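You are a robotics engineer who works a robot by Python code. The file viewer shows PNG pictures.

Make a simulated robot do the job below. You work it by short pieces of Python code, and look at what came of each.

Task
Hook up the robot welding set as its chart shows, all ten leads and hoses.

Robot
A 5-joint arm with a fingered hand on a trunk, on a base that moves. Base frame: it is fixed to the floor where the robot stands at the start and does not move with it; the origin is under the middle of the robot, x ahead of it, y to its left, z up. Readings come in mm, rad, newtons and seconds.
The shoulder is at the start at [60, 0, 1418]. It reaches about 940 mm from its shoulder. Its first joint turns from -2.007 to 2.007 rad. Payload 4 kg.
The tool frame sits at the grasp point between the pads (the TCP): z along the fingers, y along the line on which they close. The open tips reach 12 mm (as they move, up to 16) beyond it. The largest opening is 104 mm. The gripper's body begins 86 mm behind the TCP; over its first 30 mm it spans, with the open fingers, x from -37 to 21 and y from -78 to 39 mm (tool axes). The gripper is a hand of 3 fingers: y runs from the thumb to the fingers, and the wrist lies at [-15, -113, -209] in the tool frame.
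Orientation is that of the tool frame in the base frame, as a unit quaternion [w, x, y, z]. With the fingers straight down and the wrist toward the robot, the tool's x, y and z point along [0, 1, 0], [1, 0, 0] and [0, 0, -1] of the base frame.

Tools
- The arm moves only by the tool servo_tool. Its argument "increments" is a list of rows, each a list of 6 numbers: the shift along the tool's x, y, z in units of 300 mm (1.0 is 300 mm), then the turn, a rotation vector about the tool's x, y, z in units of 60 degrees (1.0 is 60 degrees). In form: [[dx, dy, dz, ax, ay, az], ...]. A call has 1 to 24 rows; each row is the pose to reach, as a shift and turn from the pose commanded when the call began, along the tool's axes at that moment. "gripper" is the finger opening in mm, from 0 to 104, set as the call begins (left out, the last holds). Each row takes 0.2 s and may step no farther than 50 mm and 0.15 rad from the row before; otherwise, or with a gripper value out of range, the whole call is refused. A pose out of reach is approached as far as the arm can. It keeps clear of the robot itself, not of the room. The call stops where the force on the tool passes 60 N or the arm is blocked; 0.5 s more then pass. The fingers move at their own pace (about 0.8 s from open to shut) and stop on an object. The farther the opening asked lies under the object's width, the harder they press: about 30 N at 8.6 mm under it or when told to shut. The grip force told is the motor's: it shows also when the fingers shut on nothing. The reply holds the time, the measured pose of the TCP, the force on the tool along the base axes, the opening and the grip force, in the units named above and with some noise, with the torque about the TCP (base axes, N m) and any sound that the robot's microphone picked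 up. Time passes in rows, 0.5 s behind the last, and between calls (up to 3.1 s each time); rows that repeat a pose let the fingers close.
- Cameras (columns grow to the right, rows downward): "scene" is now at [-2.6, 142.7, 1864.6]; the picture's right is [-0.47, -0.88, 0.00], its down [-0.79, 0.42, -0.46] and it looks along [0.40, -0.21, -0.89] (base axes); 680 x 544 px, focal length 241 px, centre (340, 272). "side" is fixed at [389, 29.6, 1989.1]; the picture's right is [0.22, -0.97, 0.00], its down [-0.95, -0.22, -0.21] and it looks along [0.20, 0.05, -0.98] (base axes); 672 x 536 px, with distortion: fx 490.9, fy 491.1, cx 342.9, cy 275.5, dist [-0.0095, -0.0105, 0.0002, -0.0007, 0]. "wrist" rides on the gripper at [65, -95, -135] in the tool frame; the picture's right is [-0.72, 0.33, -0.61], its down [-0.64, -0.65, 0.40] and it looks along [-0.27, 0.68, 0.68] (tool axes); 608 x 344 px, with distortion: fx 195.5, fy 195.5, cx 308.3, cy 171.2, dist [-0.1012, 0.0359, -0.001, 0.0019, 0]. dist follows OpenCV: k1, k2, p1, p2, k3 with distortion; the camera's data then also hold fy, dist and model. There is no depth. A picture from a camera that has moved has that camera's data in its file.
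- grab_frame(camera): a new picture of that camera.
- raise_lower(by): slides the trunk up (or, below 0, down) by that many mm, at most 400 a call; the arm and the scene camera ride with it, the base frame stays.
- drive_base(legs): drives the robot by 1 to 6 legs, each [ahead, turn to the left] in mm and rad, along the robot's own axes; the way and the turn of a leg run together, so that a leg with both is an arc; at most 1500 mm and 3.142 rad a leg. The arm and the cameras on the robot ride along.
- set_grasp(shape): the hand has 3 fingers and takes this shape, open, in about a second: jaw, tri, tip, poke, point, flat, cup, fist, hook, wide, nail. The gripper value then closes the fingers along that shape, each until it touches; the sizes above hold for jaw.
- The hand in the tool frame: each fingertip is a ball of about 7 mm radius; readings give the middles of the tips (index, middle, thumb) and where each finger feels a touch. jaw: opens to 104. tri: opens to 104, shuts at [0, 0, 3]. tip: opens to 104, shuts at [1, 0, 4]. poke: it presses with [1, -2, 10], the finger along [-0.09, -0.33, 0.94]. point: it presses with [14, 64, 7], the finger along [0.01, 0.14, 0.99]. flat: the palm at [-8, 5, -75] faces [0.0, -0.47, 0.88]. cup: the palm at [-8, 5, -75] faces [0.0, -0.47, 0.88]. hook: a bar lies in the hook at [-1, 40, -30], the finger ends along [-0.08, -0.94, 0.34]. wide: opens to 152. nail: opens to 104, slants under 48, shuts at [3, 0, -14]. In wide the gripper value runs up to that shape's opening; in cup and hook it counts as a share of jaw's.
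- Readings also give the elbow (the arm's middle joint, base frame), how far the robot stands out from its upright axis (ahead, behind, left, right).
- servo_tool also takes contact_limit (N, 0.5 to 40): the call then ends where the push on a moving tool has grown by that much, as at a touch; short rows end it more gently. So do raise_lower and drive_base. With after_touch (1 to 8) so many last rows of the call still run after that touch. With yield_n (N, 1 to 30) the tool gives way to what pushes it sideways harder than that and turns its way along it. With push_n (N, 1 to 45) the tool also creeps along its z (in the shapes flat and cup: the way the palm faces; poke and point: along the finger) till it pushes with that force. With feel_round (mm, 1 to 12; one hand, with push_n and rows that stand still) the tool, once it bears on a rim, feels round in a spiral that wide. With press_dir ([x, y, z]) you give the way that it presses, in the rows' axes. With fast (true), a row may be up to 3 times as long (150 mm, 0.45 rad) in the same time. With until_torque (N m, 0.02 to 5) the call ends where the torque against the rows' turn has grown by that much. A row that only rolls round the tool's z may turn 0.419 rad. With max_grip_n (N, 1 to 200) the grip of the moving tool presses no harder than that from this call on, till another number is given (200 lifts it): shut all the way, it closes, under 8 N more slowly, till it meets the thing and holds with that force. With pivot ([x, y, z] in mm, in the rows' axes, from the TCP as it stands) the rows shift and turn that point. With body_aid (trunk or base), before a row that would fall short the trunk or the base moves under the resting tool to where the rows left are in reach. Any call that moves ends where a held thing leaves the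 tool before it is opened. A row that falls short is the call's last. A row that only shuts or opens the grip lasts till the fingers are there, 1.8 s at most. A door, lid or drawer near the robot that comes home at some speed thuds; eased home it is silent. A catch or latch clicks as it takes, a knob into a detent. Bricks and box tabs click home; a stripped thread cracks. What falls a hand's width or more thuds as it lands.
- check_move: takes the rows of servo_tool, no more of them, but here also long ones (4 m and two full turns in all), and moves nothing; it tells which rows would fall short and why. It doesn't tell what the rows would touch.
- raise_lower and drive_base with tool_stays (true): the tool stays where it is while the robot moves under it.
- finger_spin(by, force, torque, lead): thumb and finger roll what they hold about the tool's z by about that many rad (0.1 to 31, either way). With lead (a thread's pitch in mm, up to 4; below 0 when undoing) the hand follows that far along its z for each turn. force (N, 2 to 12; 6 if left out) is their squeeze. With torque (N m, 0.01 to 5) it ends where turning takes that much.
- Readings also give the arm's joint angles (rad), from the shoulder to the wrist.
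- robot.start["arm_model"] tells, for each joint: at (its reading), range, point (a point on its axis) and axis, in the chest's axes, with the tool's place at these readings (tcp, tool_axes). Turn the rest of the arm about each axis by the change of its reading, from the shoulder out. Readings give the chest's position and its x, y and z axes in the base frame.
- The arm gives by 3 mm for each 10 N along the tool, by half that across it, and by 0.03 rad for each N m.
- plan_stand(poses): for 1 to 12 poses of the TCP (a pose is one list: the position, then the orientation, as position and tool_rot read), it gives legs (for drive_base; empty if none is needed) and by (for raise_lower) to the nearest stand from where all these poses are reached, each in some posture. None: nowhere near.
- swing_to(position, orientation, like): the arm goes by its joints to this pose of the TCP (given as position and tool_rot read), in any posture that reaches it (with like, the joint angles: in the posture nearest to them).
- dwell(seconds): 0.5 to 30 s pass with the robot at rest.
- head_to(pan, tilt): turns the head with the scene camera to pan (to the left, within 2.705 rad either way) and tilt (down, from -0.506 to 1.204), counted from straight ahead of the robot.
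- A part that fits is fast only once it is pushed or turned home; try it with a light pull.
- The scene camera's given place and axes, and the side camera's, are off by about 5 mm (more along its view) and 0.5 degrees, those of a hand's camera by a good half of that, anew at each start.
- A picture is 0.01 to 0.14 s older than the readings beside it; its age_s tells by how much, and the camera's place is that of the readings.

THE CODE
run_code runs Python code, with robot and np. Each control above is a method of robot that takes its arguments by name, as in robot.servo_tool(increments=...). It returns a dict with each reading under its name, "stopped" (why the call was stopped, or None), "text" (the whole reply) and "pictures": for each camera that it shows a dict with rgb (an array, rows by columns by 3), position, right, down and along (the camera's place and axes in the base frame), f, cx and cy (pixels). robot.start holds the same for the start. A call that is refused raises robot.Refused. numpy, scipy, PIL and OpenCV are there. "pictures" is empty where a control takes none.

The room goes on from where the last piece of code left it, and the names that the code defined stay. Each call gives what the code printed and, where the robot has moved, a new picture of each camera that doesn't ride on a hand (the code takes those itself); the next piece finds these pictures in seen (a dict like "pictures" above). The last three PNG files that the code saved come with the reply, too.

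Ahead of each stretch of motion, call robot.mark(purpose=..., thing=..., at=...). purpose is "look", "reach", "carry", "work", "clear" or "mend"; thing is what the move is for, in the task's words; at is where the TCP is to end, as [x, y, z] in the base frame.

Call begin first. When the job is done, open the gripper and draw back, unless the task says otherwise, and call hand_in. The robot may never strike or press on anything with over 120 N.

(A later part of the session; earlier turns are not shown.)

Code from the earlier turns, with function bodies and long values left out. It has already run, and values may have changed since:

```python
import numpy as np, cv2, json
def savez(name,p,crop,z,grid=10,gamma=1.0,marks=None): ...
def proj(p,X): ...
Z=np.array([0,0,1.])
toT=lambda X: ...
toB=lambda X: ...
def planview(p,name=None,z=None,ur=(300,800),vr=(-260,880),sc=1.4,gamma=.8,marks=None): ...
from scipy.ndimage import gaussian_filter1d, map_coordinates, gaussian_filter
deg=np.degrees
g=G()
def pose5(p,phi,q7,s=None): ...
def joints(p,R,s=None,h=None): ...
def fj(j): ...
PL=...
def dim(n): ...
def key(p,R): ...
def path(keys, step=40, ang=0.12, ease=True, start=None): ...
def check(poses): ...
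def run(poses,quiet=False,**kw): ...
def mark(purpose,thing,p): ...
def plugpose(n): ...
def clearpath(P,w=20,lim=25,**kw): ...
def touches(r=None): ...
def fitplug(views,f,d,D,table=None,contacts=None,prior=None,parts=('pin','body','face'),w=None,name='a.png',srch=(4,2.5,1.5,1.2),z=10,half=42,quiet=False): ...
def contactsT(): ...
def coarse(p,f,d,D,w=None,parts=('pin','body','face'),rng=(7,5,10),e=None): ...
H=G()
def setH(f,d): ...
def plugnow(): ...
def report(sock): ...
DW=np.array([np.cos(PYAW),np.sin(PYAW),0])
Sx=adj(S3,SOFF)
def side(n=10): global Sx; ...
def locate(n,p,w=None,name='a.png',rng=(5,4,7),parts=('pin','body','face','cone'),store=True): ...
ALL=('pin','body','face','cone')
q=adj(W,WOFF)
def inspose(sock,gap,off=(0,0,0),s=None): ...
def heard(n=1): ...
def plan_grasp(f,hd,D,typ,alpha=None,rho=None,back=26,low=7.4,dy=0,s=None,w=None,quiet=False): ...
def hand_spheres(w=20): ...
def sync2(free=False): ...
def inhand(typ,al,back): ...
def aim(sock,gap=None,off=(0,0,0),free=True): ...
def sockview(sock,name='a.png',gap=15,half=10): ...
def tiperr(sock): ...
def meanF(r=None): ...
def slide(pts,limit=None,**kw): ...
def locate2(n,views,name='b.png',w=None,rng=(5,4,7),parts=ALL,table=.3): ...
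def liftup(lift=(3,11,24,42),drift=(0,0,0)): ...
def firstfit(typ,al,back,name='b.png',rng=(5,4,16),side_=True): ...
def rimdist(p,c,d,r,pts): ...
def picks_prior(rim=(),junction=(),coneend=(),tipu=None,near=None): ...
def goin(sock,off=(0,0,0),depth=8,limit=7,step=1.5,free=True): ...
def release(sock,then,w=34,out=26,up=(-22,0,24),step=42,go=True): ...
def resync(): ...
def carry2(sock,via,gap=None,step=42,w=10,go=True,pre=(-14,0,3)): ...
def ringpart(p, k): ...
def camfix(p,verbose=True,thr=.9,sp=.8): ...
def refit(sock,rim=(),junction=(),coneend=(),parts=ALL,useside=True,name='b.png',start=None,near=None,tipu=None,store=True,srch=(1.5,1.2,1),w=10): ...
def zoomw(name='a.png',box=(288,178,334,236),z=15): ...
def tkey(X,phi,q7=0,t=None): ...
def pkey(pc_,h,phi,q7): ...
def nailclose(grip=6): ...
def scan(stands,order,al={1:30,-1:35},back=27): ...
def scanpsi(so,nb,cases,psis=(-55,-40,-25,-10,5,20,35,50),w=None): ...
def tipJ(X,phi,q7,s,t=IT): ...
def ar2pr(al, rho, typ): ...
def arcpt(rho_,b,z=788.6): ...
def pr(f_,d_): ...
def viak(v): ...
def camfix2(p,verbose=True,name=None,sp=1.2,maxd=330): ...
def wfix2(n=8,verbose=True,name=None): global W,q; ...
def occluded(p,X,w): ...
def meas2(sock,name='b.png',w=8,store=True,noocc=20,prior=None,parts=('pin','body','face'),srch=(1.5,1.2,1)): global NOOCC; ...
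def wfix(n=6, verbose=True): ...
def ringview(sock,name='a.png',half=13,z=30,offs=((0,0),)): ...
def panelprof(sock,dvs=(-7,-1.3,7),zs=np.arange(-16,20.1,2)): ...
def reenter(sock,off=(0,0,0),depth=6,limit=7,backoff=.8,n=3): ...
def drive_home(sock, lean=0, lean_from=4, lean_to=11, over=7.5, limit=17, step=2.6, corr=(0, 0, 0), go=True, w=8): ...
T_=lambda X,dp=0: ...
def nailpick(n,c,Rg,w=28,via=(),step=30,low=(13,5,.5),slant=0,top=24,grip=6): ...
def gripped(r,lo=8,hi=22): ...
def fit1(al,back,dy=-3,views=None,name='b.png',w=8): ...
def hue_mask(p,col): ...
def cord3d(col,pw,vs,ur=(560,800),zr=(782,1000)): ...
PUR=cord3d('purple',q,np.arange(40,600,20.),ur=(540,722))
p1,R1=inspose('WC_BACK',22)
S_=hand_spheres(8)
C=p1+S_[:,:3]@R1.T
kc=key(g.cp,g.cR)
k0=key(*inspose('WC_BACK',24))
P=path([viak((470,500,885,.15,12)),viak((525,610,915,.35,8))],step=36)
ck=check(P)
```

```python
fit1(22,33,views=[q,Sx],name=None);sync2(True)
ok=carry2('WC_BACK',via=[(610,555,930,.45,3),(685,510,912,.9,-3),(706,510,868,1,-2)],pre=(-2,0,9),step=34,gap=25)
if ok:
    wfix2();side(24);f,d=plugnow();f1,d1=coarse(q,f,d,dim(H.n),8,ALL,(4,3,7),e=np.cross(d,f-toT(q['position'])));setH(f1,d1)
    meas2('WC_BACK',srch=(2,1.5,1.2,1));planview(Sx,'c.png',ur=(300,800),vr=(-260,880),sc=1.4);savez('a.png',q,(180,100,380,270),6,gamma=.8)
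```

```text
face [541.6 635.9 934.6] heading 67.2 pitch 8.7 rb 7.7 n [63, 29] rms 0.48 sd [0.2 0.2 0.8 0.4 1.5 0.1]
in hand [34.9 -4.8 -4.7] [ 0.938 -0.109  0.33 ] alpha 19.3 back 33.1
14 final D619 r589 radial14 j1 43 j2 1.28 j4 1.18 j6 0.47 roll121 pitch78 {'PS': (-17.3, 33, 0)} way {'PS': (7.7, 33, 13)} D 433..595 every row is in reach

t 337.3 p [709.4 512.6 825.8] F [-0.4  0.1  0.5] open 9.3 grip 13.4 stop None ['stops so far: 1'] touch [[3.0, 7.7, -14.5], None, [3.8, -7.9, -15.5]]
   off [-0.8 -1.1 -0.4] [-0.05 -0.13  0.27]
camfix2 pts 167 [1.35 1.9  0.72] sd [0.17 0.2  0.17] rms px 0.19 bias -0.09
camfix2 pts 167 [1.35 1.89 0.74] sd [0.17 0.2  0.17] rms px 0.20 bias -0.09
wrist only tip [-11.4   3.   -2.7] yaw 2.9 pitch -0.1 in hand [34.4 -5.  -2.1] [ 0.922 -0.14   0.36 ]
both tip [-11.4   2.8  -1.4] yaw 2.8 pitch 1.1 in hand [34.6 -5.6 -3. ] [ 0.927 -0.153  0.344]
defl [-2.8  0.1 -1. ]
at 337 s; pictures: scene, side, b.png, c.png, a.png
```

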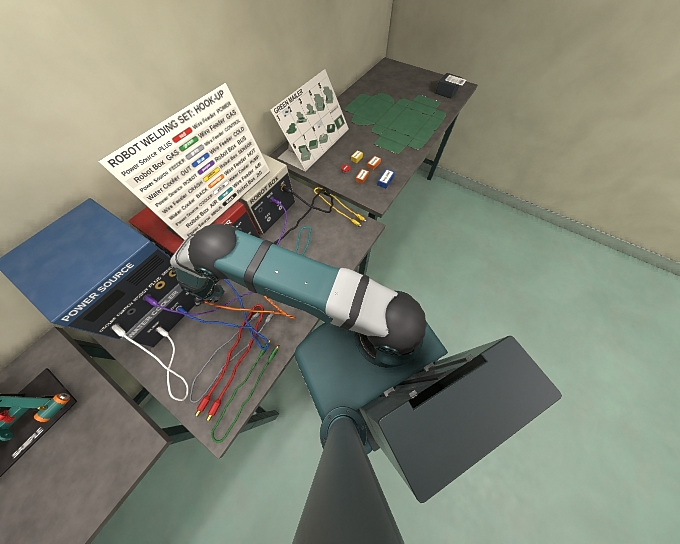

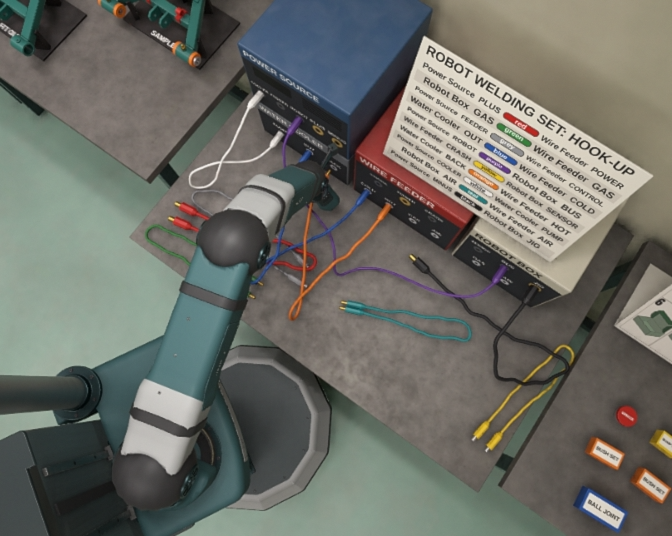

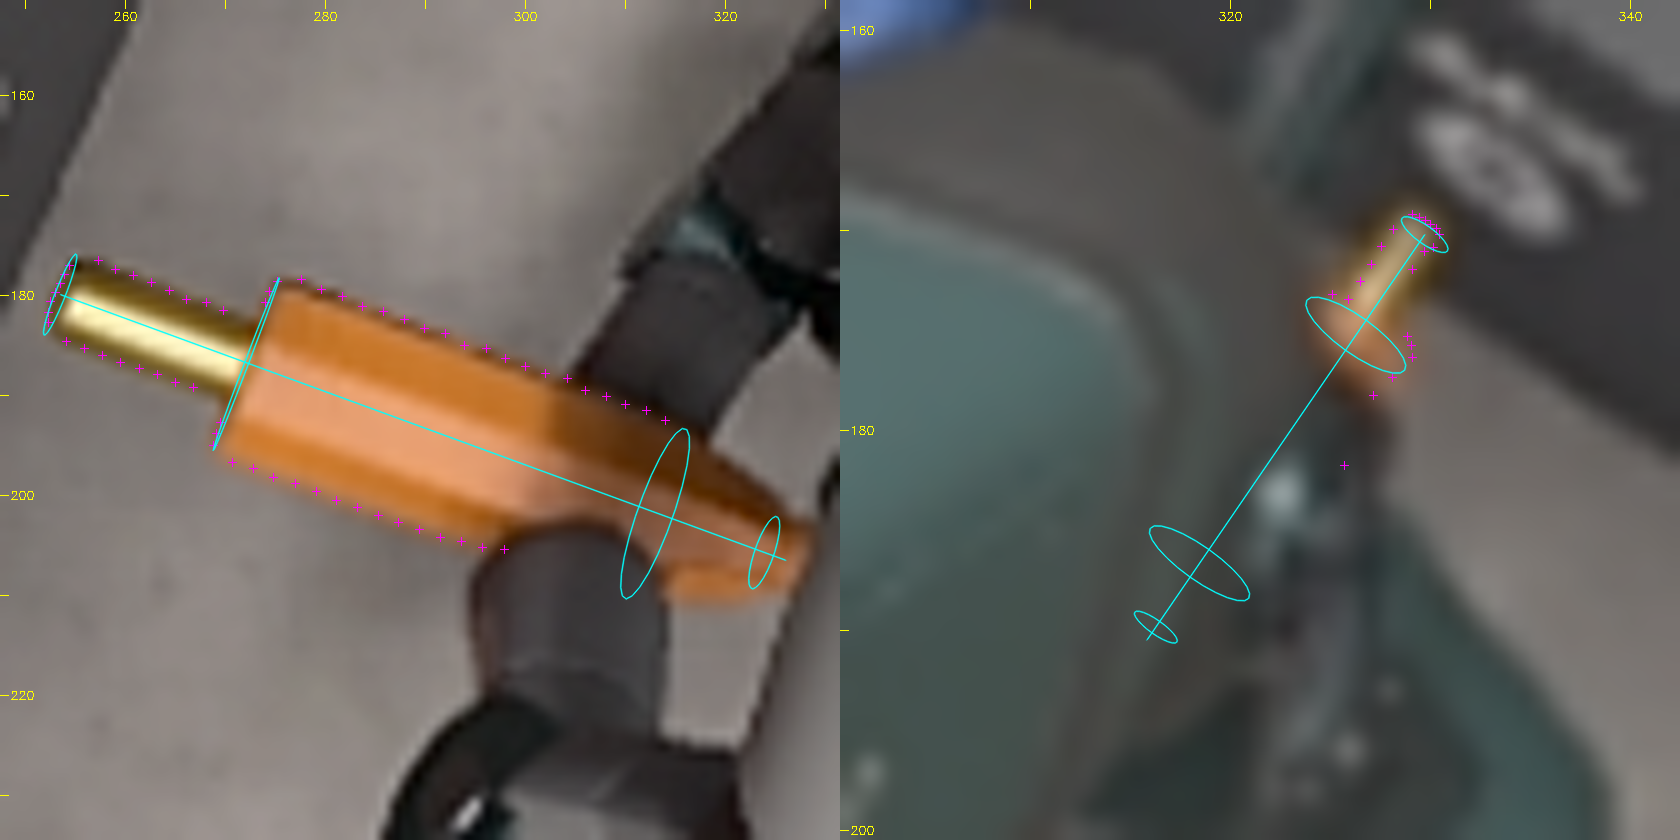

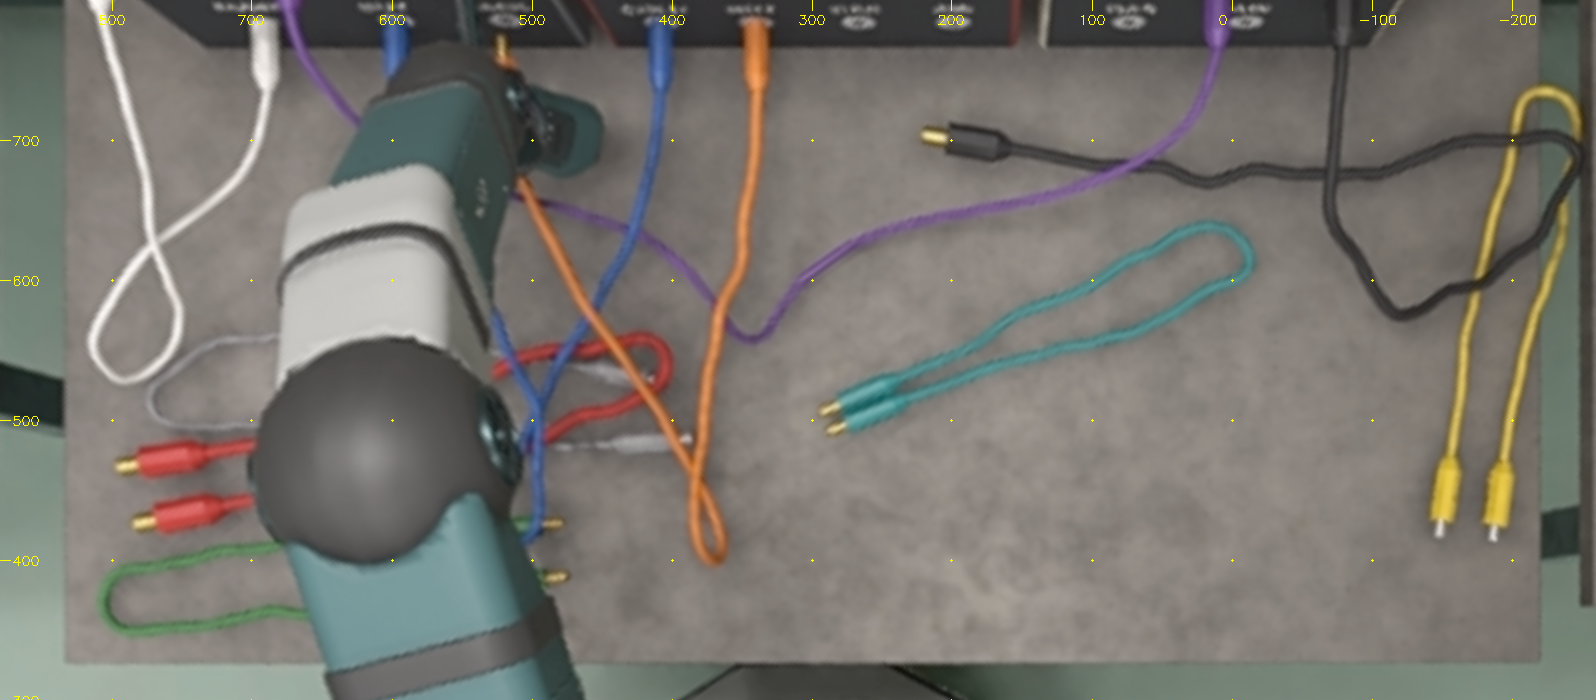

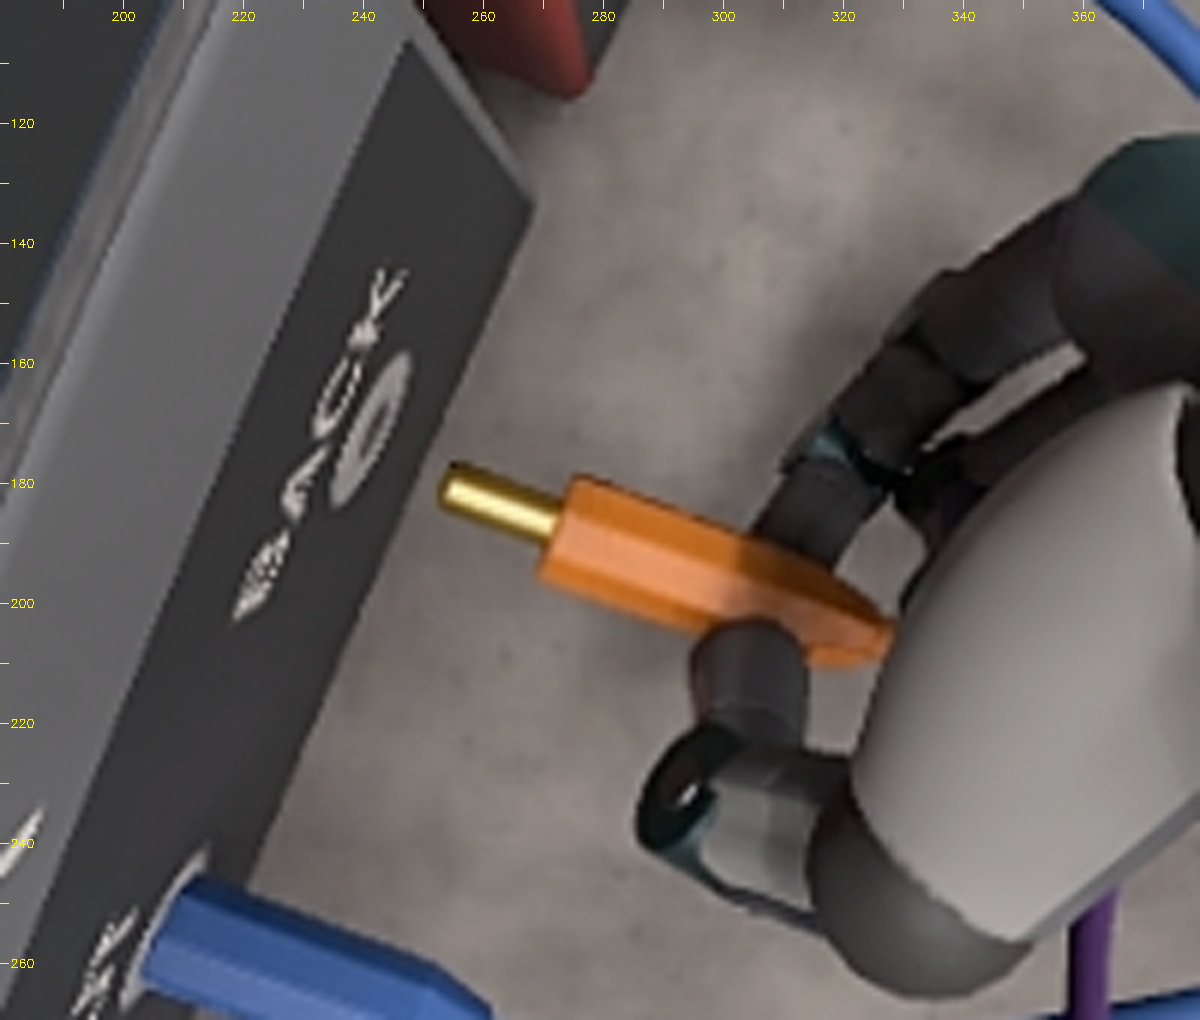

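```python
def alongray(dz):
    # move the pin's tip along the wrist camera's ray so that it rises by dz, about the pinch
    f,d=plugnow();pin=dim(H.n)['pin'];tip=f+pin*d;e=tip-toT(q['position']);e/=e[2];pc=np.mean([g.p+g.R@t for t in touches()[::2]],0);b=(f-pc)@d;pc=f-b*d
    t2=tip+e*dz;d2=(t2-pc)/np.linalg.norm(t2-pc);setH(t2-pin*d2,d2)
alongray(.9);H.tilt=3
print(clearpath([inspose('WC_BACK',19)],8,30),clearpath([inspose('WC_BACK',13)],8,30))
aim('WC_BACK');meas2('WC_BACK',store=False);report('WC_BACK');ringview('WC_BACK');sockview('WC_BACK','c.png',gap=19)
```

```text
{'PS': (5.9, 33, 0), 'WF': (26.2, 33, 0)} {'PS': (-0.1, 33, 0), 'WF': (23.3, 33, 0)}
t 338.1 p [718.8 512.9 827.9] F [-0.9  0.2 -0.5] open 9.4 grip 13.9 stop None ['stops so far: 1'] touch [[3.5, 7.0, -14.2], None, [3.6, -7.1, -15.3]]
camfix2 pts 150 [0.2  1.62 0.64] sd [0.18 0.23 0.19] rms px 0.18 bias -0.04
wrist only tip [-1.8  2.6 -6.3] yaw 2.1 pitch -6.2 in hand [33.  -2.8  1.2] [ 0.884 -0.08   0.461]
both tip [-1.4  1.7 -0.3] yaw 1.2 pitch 0.4 in hand [34.2 -5.2 -1.9] [ 0.916 -0.148  0.374]
defl [1.5 0.8 1.9]
tip-socket [-1.5  0.8  2.1] face gap 17.5 yaw 0.0 pitch 2.9
at 338 s; pictures: scene, side, b.png, a.png, c.png
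```

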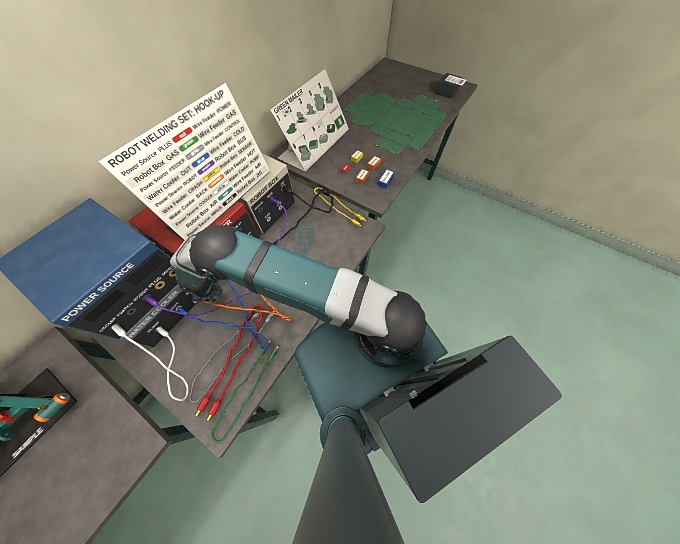

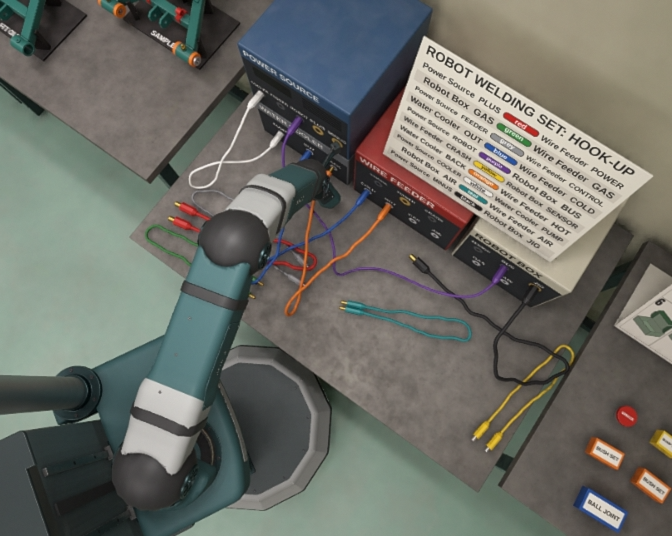

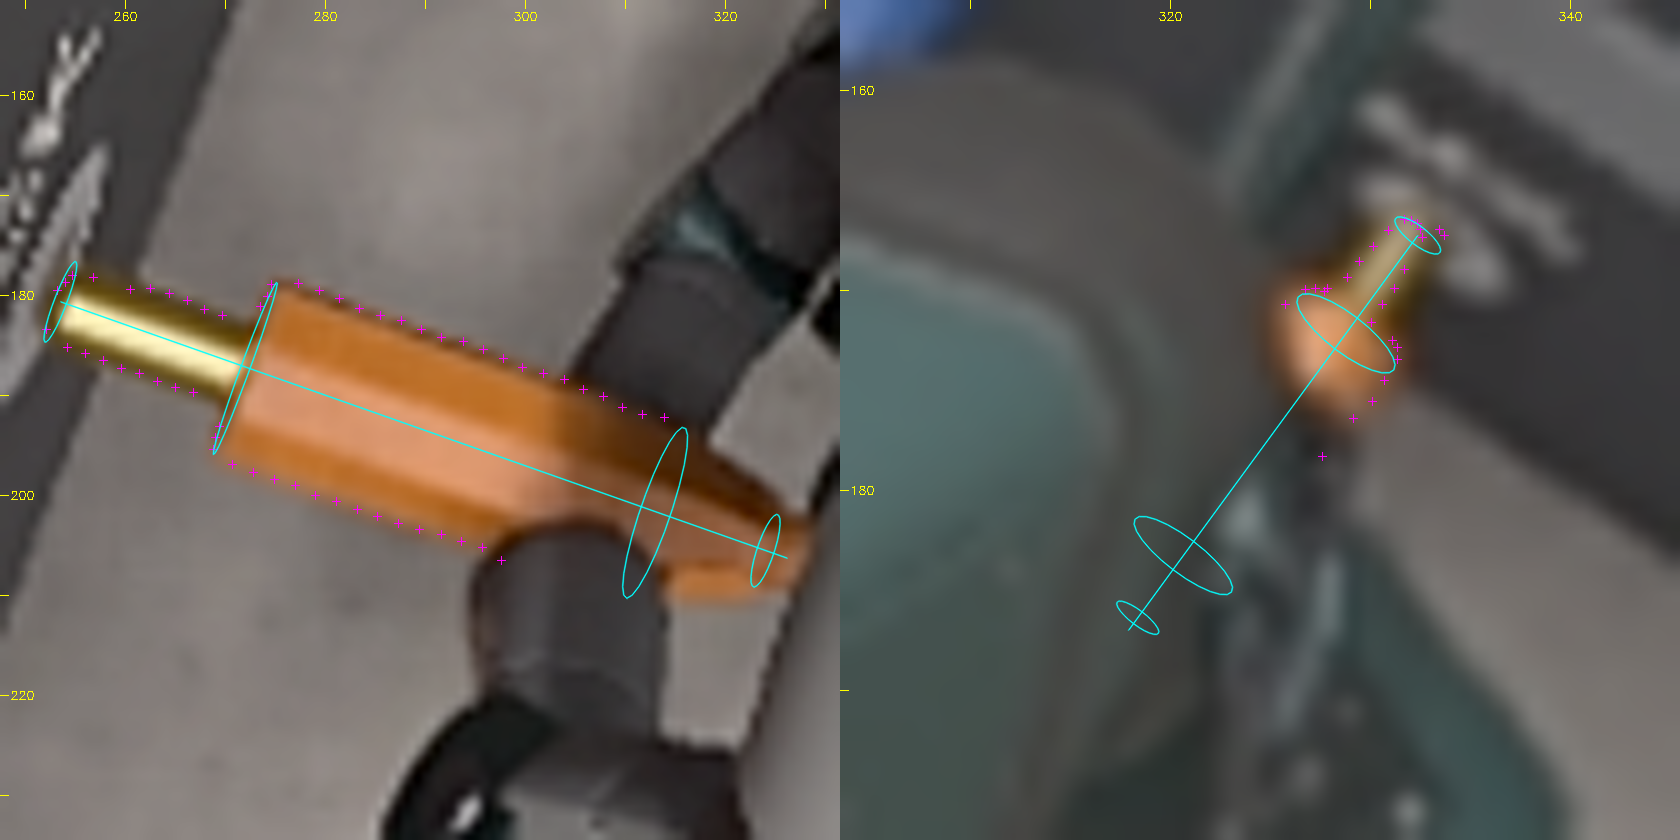

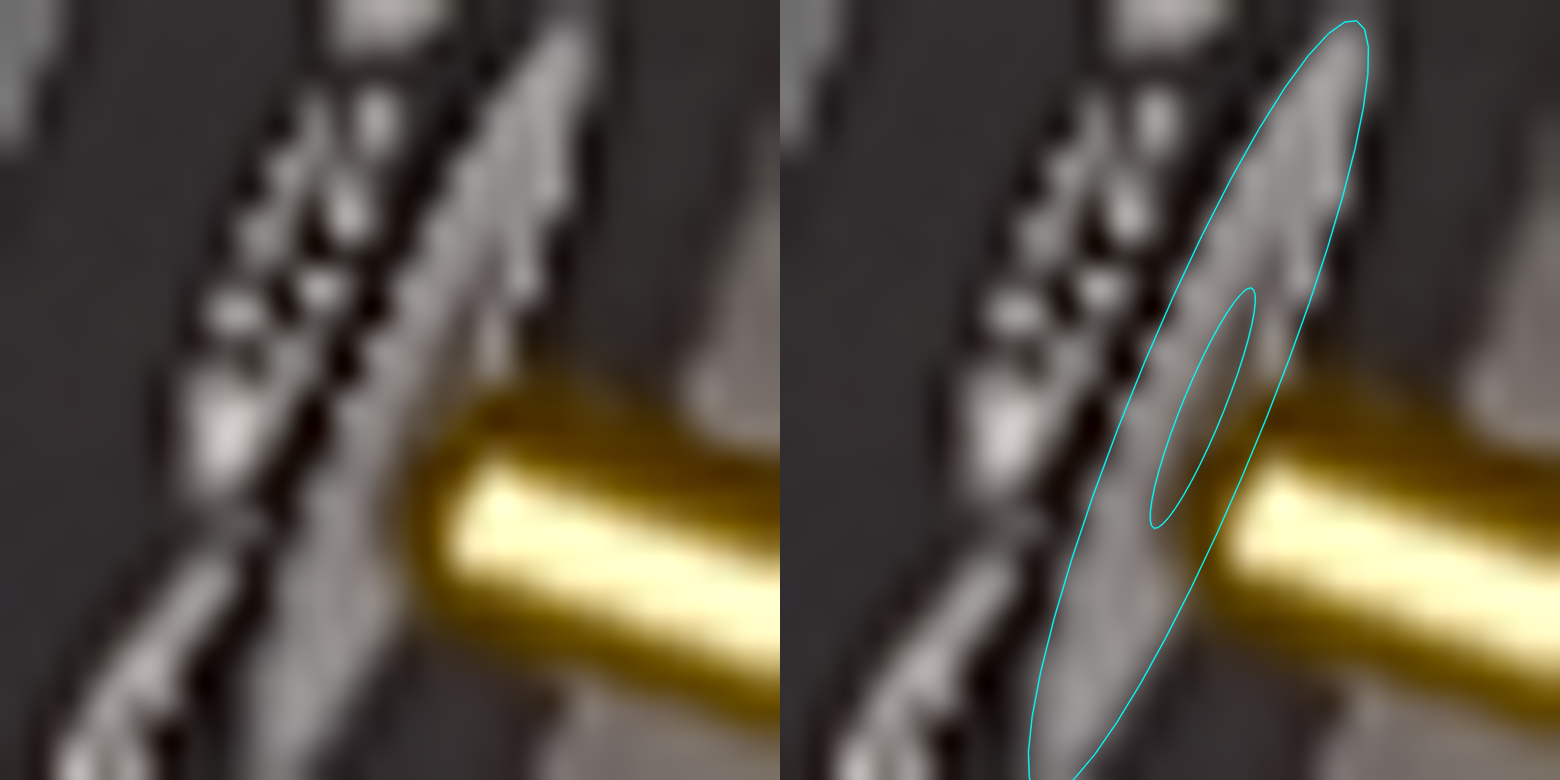

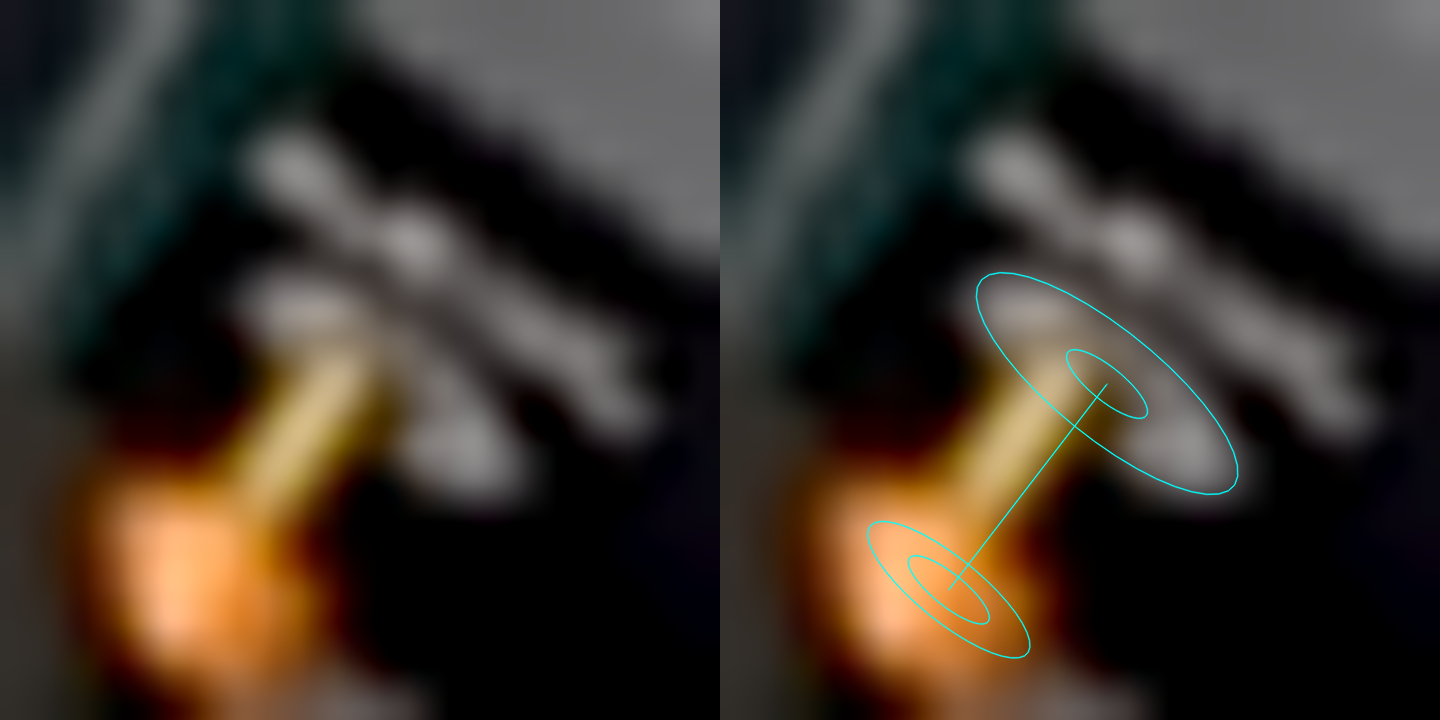

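```python
H.f=np.array([34.2,-5.2,-1.9]);H.d=np.array([0.916,-0.148,0.374]);H.d/=np.linalg.norm(H.d);alongray(1.2);report('WC_BACK')
sync2(True);H.tilt=3
print(clearpath([inspose('WC_BACK',12)],8,30))
r=reenter('WC_BACK',depth=4.5,backoff=1.2,n=2,limit=8);H.tilt=0
wfix2();ringview('WC_BACK')
```

```text
tip-socket [-1.6  1.6  0.9] face gap 17.6 yaw 1.0 pitch 1.7
{'PS': (2.8, 33, 0), 'WF': (23.0, 33, 0)}
t 339.8 p [726.  512.7 825.7] F [-1.1 -0.5 -0.5] open 9.5 grip 19.5 stop None ['stops so far: 1'] touch [[3.8, 6.6, -16.3], None, [3.7, -8.4, -15.0]]
   off [ 1.5 -0.9 -0.2] [-0.04 -0.01  0.09]
tip-socket [ 4.7 -0.4 -1.1] face gap 11.3 yaw 0.1 pitch 3.0
defl [ 0.2 -0.5 -1.5] []
camfix2 pts 146 [1.01 0.84 1.36] sd [0.19 0.25 0.23] rms px 0.23 bias -0.00
at 340 s; pictures: scene, side, a.png
```

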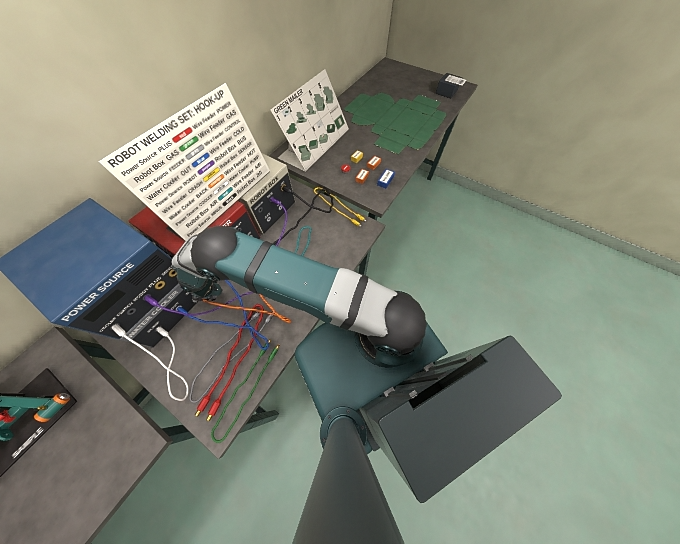

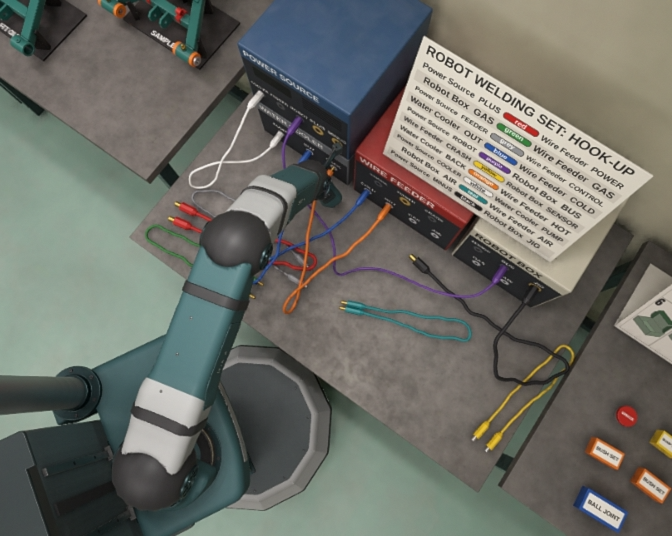

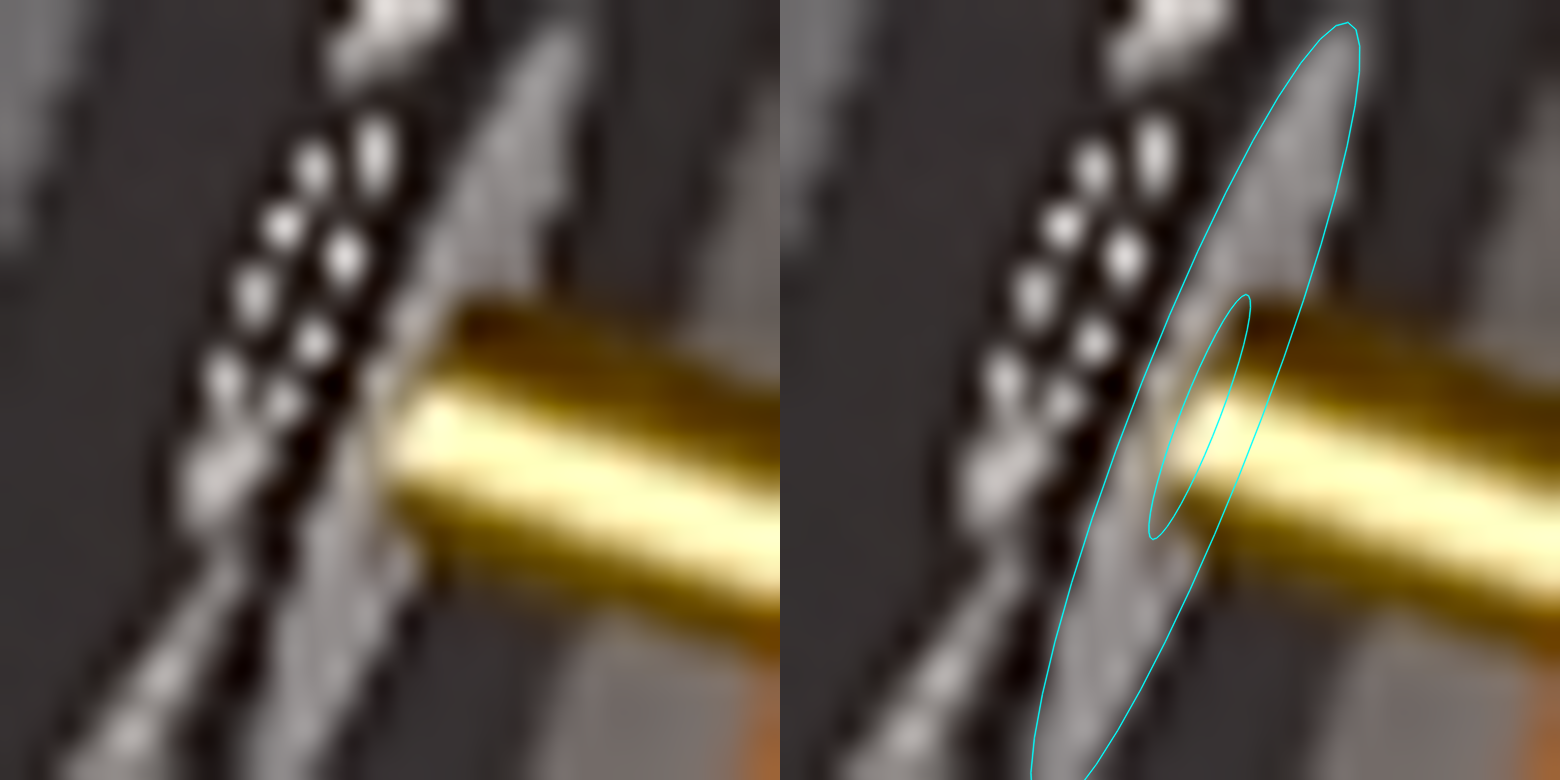

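```python
r=drive_home('WC_BACK',lean=9,lean_from=3.5,lean_to=11.5)
savez('a.png',q,(230,150,330,220),12,gamma=.8)
side(16);planview(Sx,'b.png',ur=(300,800),vr=(-260,880),sc=1.4)
```

```text
gap 11.3 back 33.5 corr [0.  0.  2.3] rows 8 end clear {'PS': (15.0, 33, 0)}
t 341.9 p [743.3 513.  828.5] F [-12.1   0.5  -1.8] open 8.0 grip 30.1 stop None ['heard: snap', 'stops so far: 1'] touch [[3.2, 6.8, -14.9], None, [1.5, -7.9, -15.3]]
   off [-2.4 -1.  -0.7] [ 0.04  0.13 -0.17]
tip-socket [19.7 -0.9 -1.3] face gap -3.7 yaw -0.0 pitch -0.0
['heard: snap'] [-0.01, -0.07, -0.13] [[2.9, 10.5, -14.2], [-9.0, -1.5, -59.1], [-1.7, -12.2, -16.1]]
at 342 s; pictures: scene, side, a.png, b.png
```

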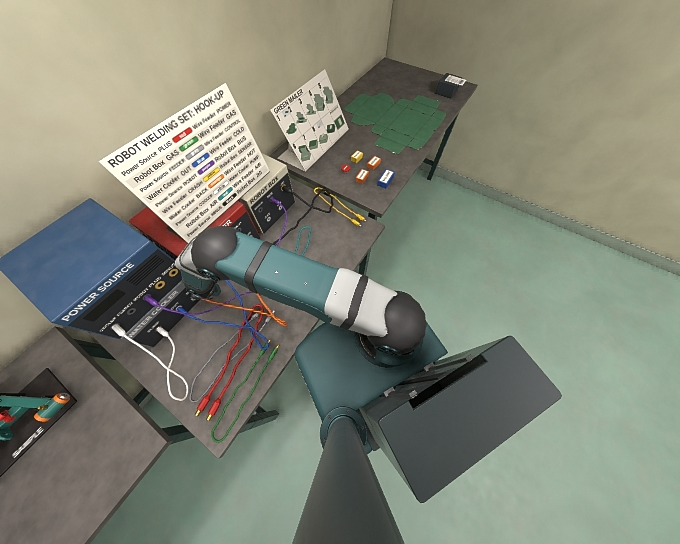

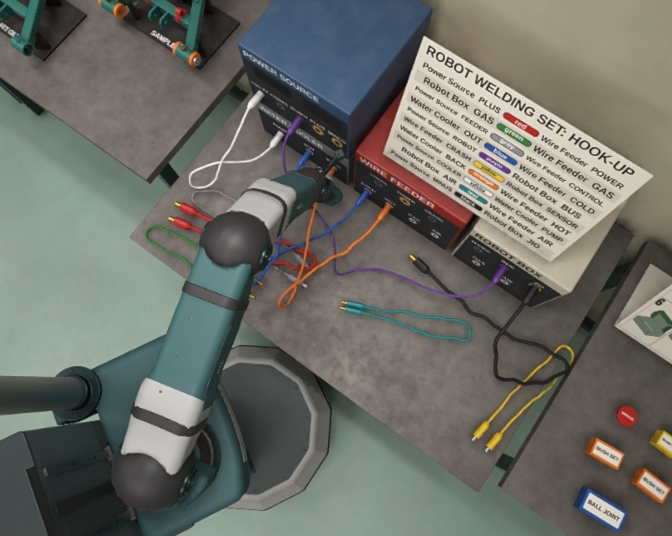

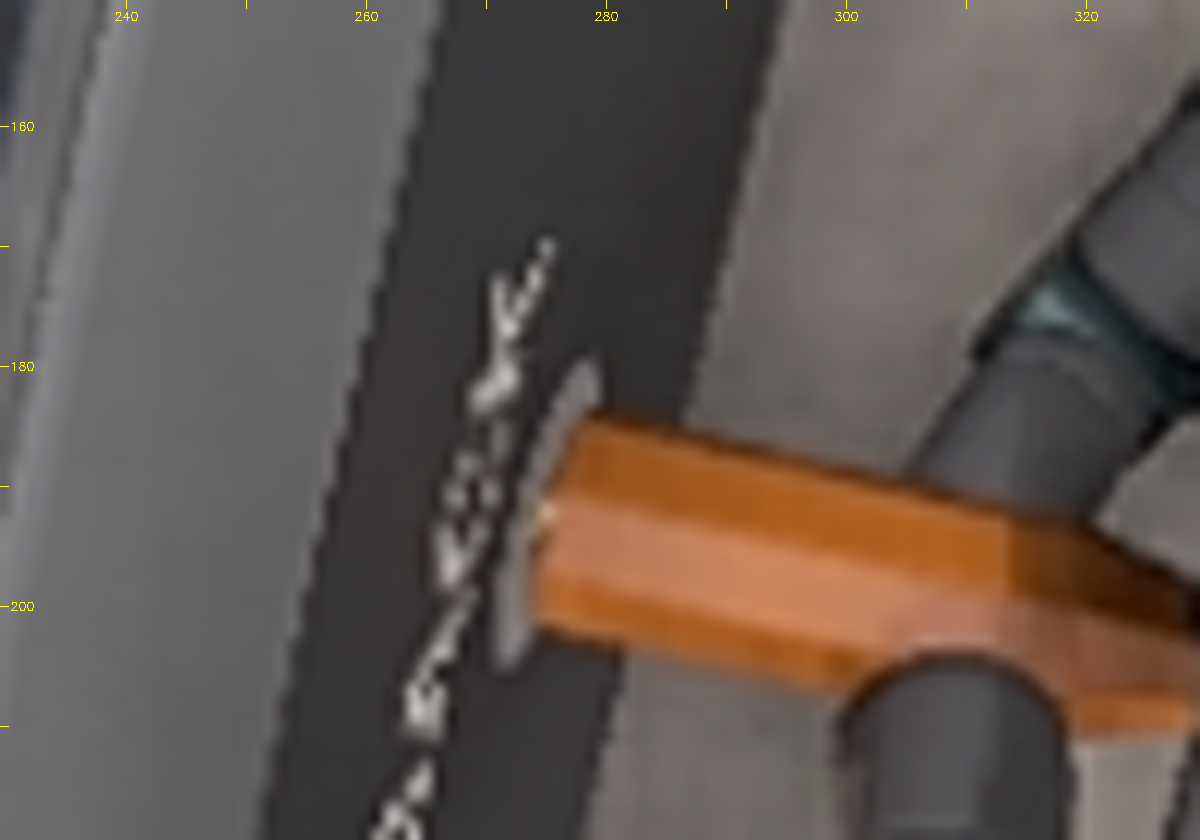

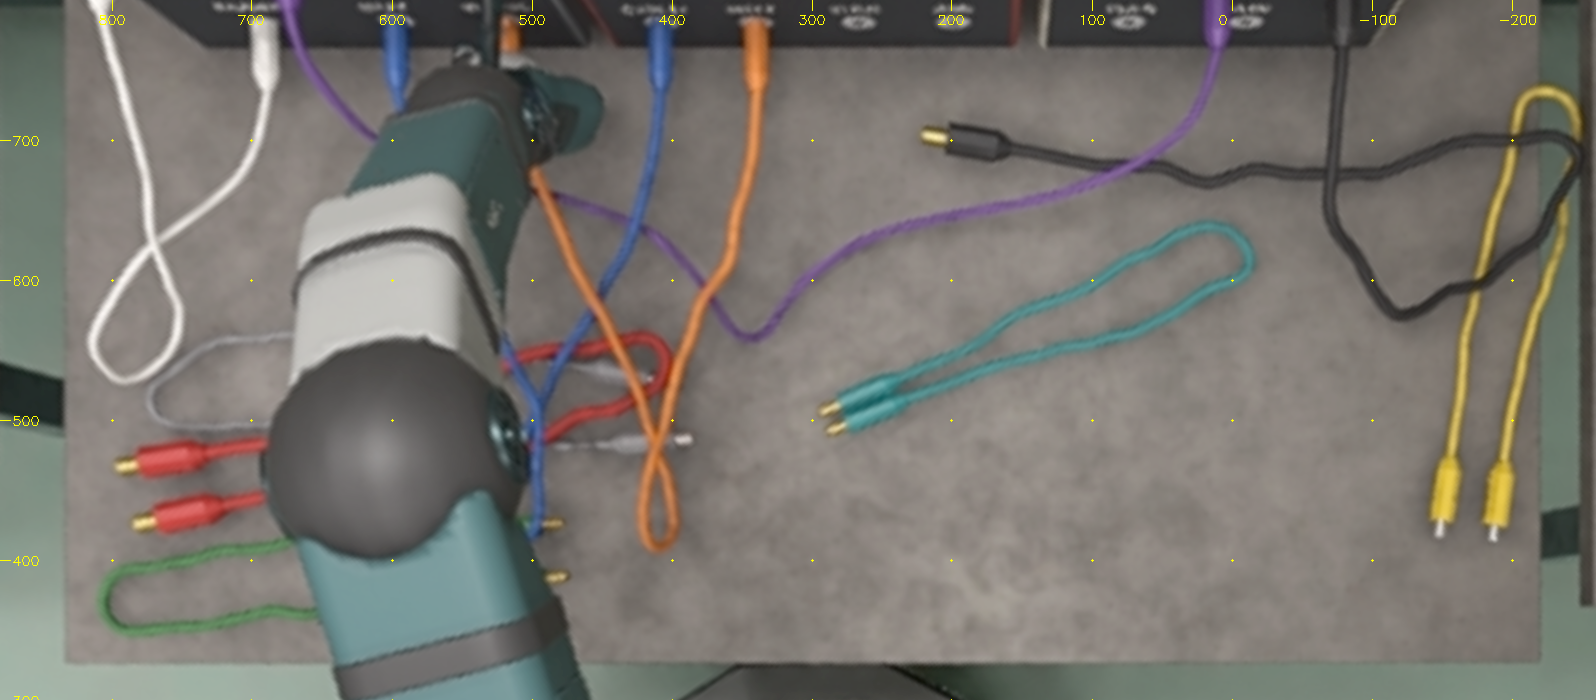

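```python
P=[(g.cp+DW*x+Z*.2*x,g.cR) for x in(1.5,3)];P=[(p_,pose5(p_,*key(g.cp,g.cR)[3:])) for p_,_ in P]
mark('work','orange hose',P[-1][0]);run(P,contact_limit=10);print(heard(),g.r['fingertips']);wfix2()
savez('a.png',q,(230,150,330,220),12,gamma=.8)
```

```text
t 342.6 p [744.5 512.5 828.4] F [-15.1   2.7  -0.9] open 8.0 grip 30.3 stop None ['stops so far: 1'] touch [[2.8, 6.8, -14.7], None, [-0.2, -6.3, -15.1]]
   off [-4.1 -1.5 -1.4] [-0.04  0.25 -0.07]
[] [[2.9, 10.5, -14.2], [-9.0, -1.5, -59.1], [-1.7, -12.2, -16.1]]
camfix2 pts 152 [1.6  0.61 0.32] sd [0.22 0.14 0.14] rms px 0.23 bias -0.04
at 343 s; pictures: scene, side, a.png
```

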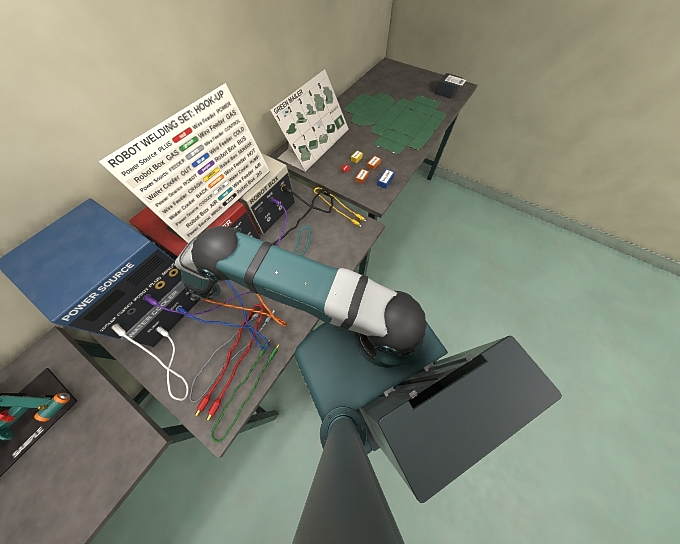

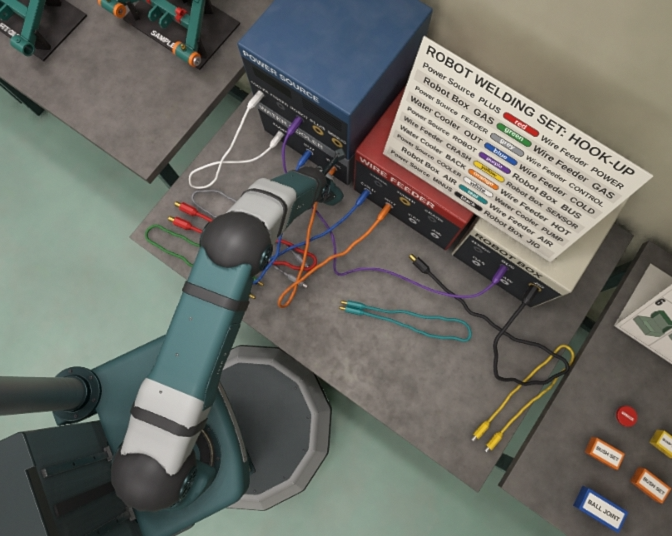

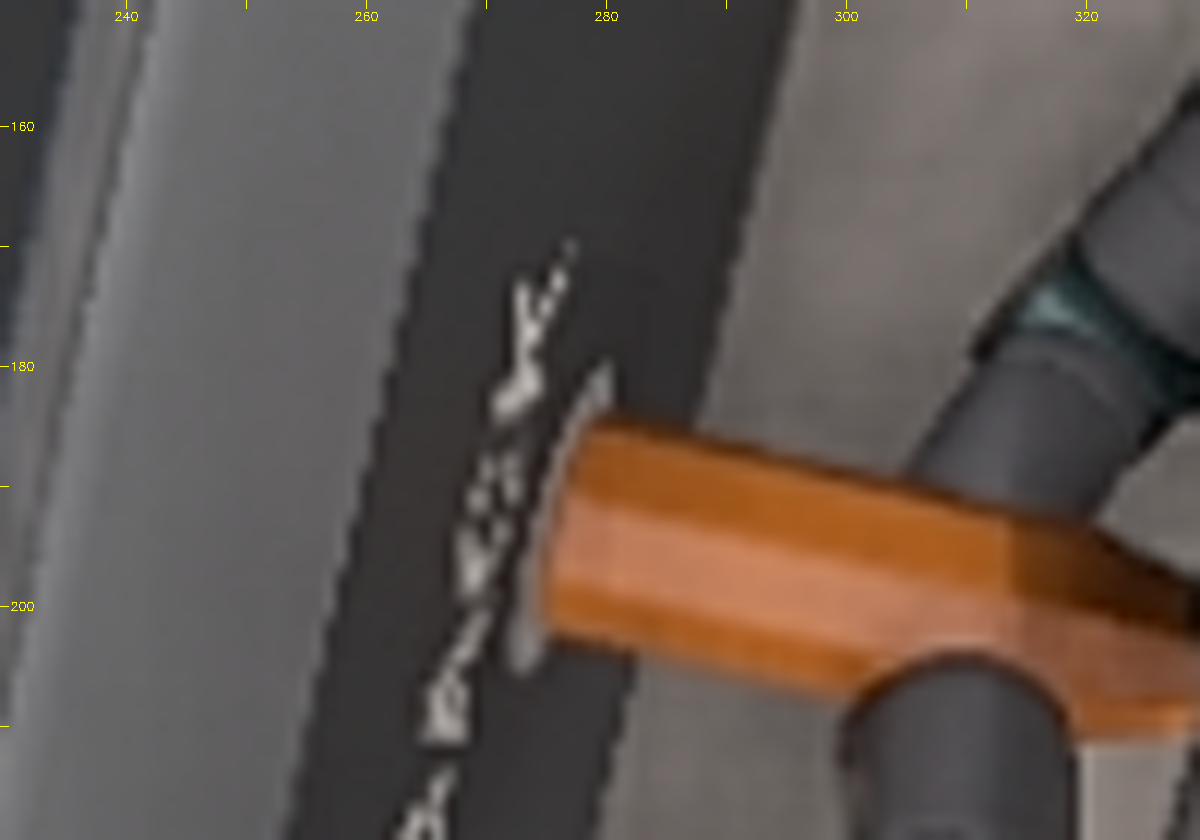

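```python
planview(Sx,'a.png',ur=(320,620),vr=(600,860),sc=4)
PL['red1']=(470,778,98);PL['red2']=(429,769,95)
for n in('red1','red2'):locate(n,Sx,name=None);print(PL[n])
f,d,hd=plugpose('red1')
for al in(18,22,26):
    c,Rg=plan_grasp(f,hd,dim('red1'),1,alpha=al,back=22)
```

```text
face [469.5 774.8 790.2] heading 98.6 pitch -0.0 rb 10.7 n [51] rms 0.39 sd [0.3 0.4 0.2 0.9 0.5 0.2]
(np.float64(469.4676493202385), np.float64(774.8174995217311), np.float64(98.5534106373526))
face [430.2 762.9 790.2] heading 100.5 pitch -0.0 rb 10.8 n [52] rms 0.47 sd [0.3 0.4 0.2 0.9 0.5 0.2]
(np.float64(430.2007439909792), np.float64(762.9022499664384), np.float64(100.48312380426333))
alpha 18.0 rho 4.6 turn 16.4 D497 r421 radial45 j1 74 j2 1.22 j4 1.78 j6 -0.64 roll26 pitch45 tips along [-10.7 -26.1 -25.8] height [12.3  7.4  8. ]
alpha 22.0 rho 5.8 turn 12.8 D493 r411 radial45 j1 74 j2 1.24 j4 1.79 j6 -0.72 roll30 pitch42 tips along [-11.6 -26.8 -24.5] height [13.4  7.4  8. ]
alpha 26.0 rho 7.0 turn 9.5 D490 r401 radial45 j1 74 j2 1.26 j4 1.80 j6 -0.80 roll34 pitch40 tips along [-12.5 -27.4 -23.3] height [14.4  7.4  8. ]
at 343 s; pictures: a.png
```

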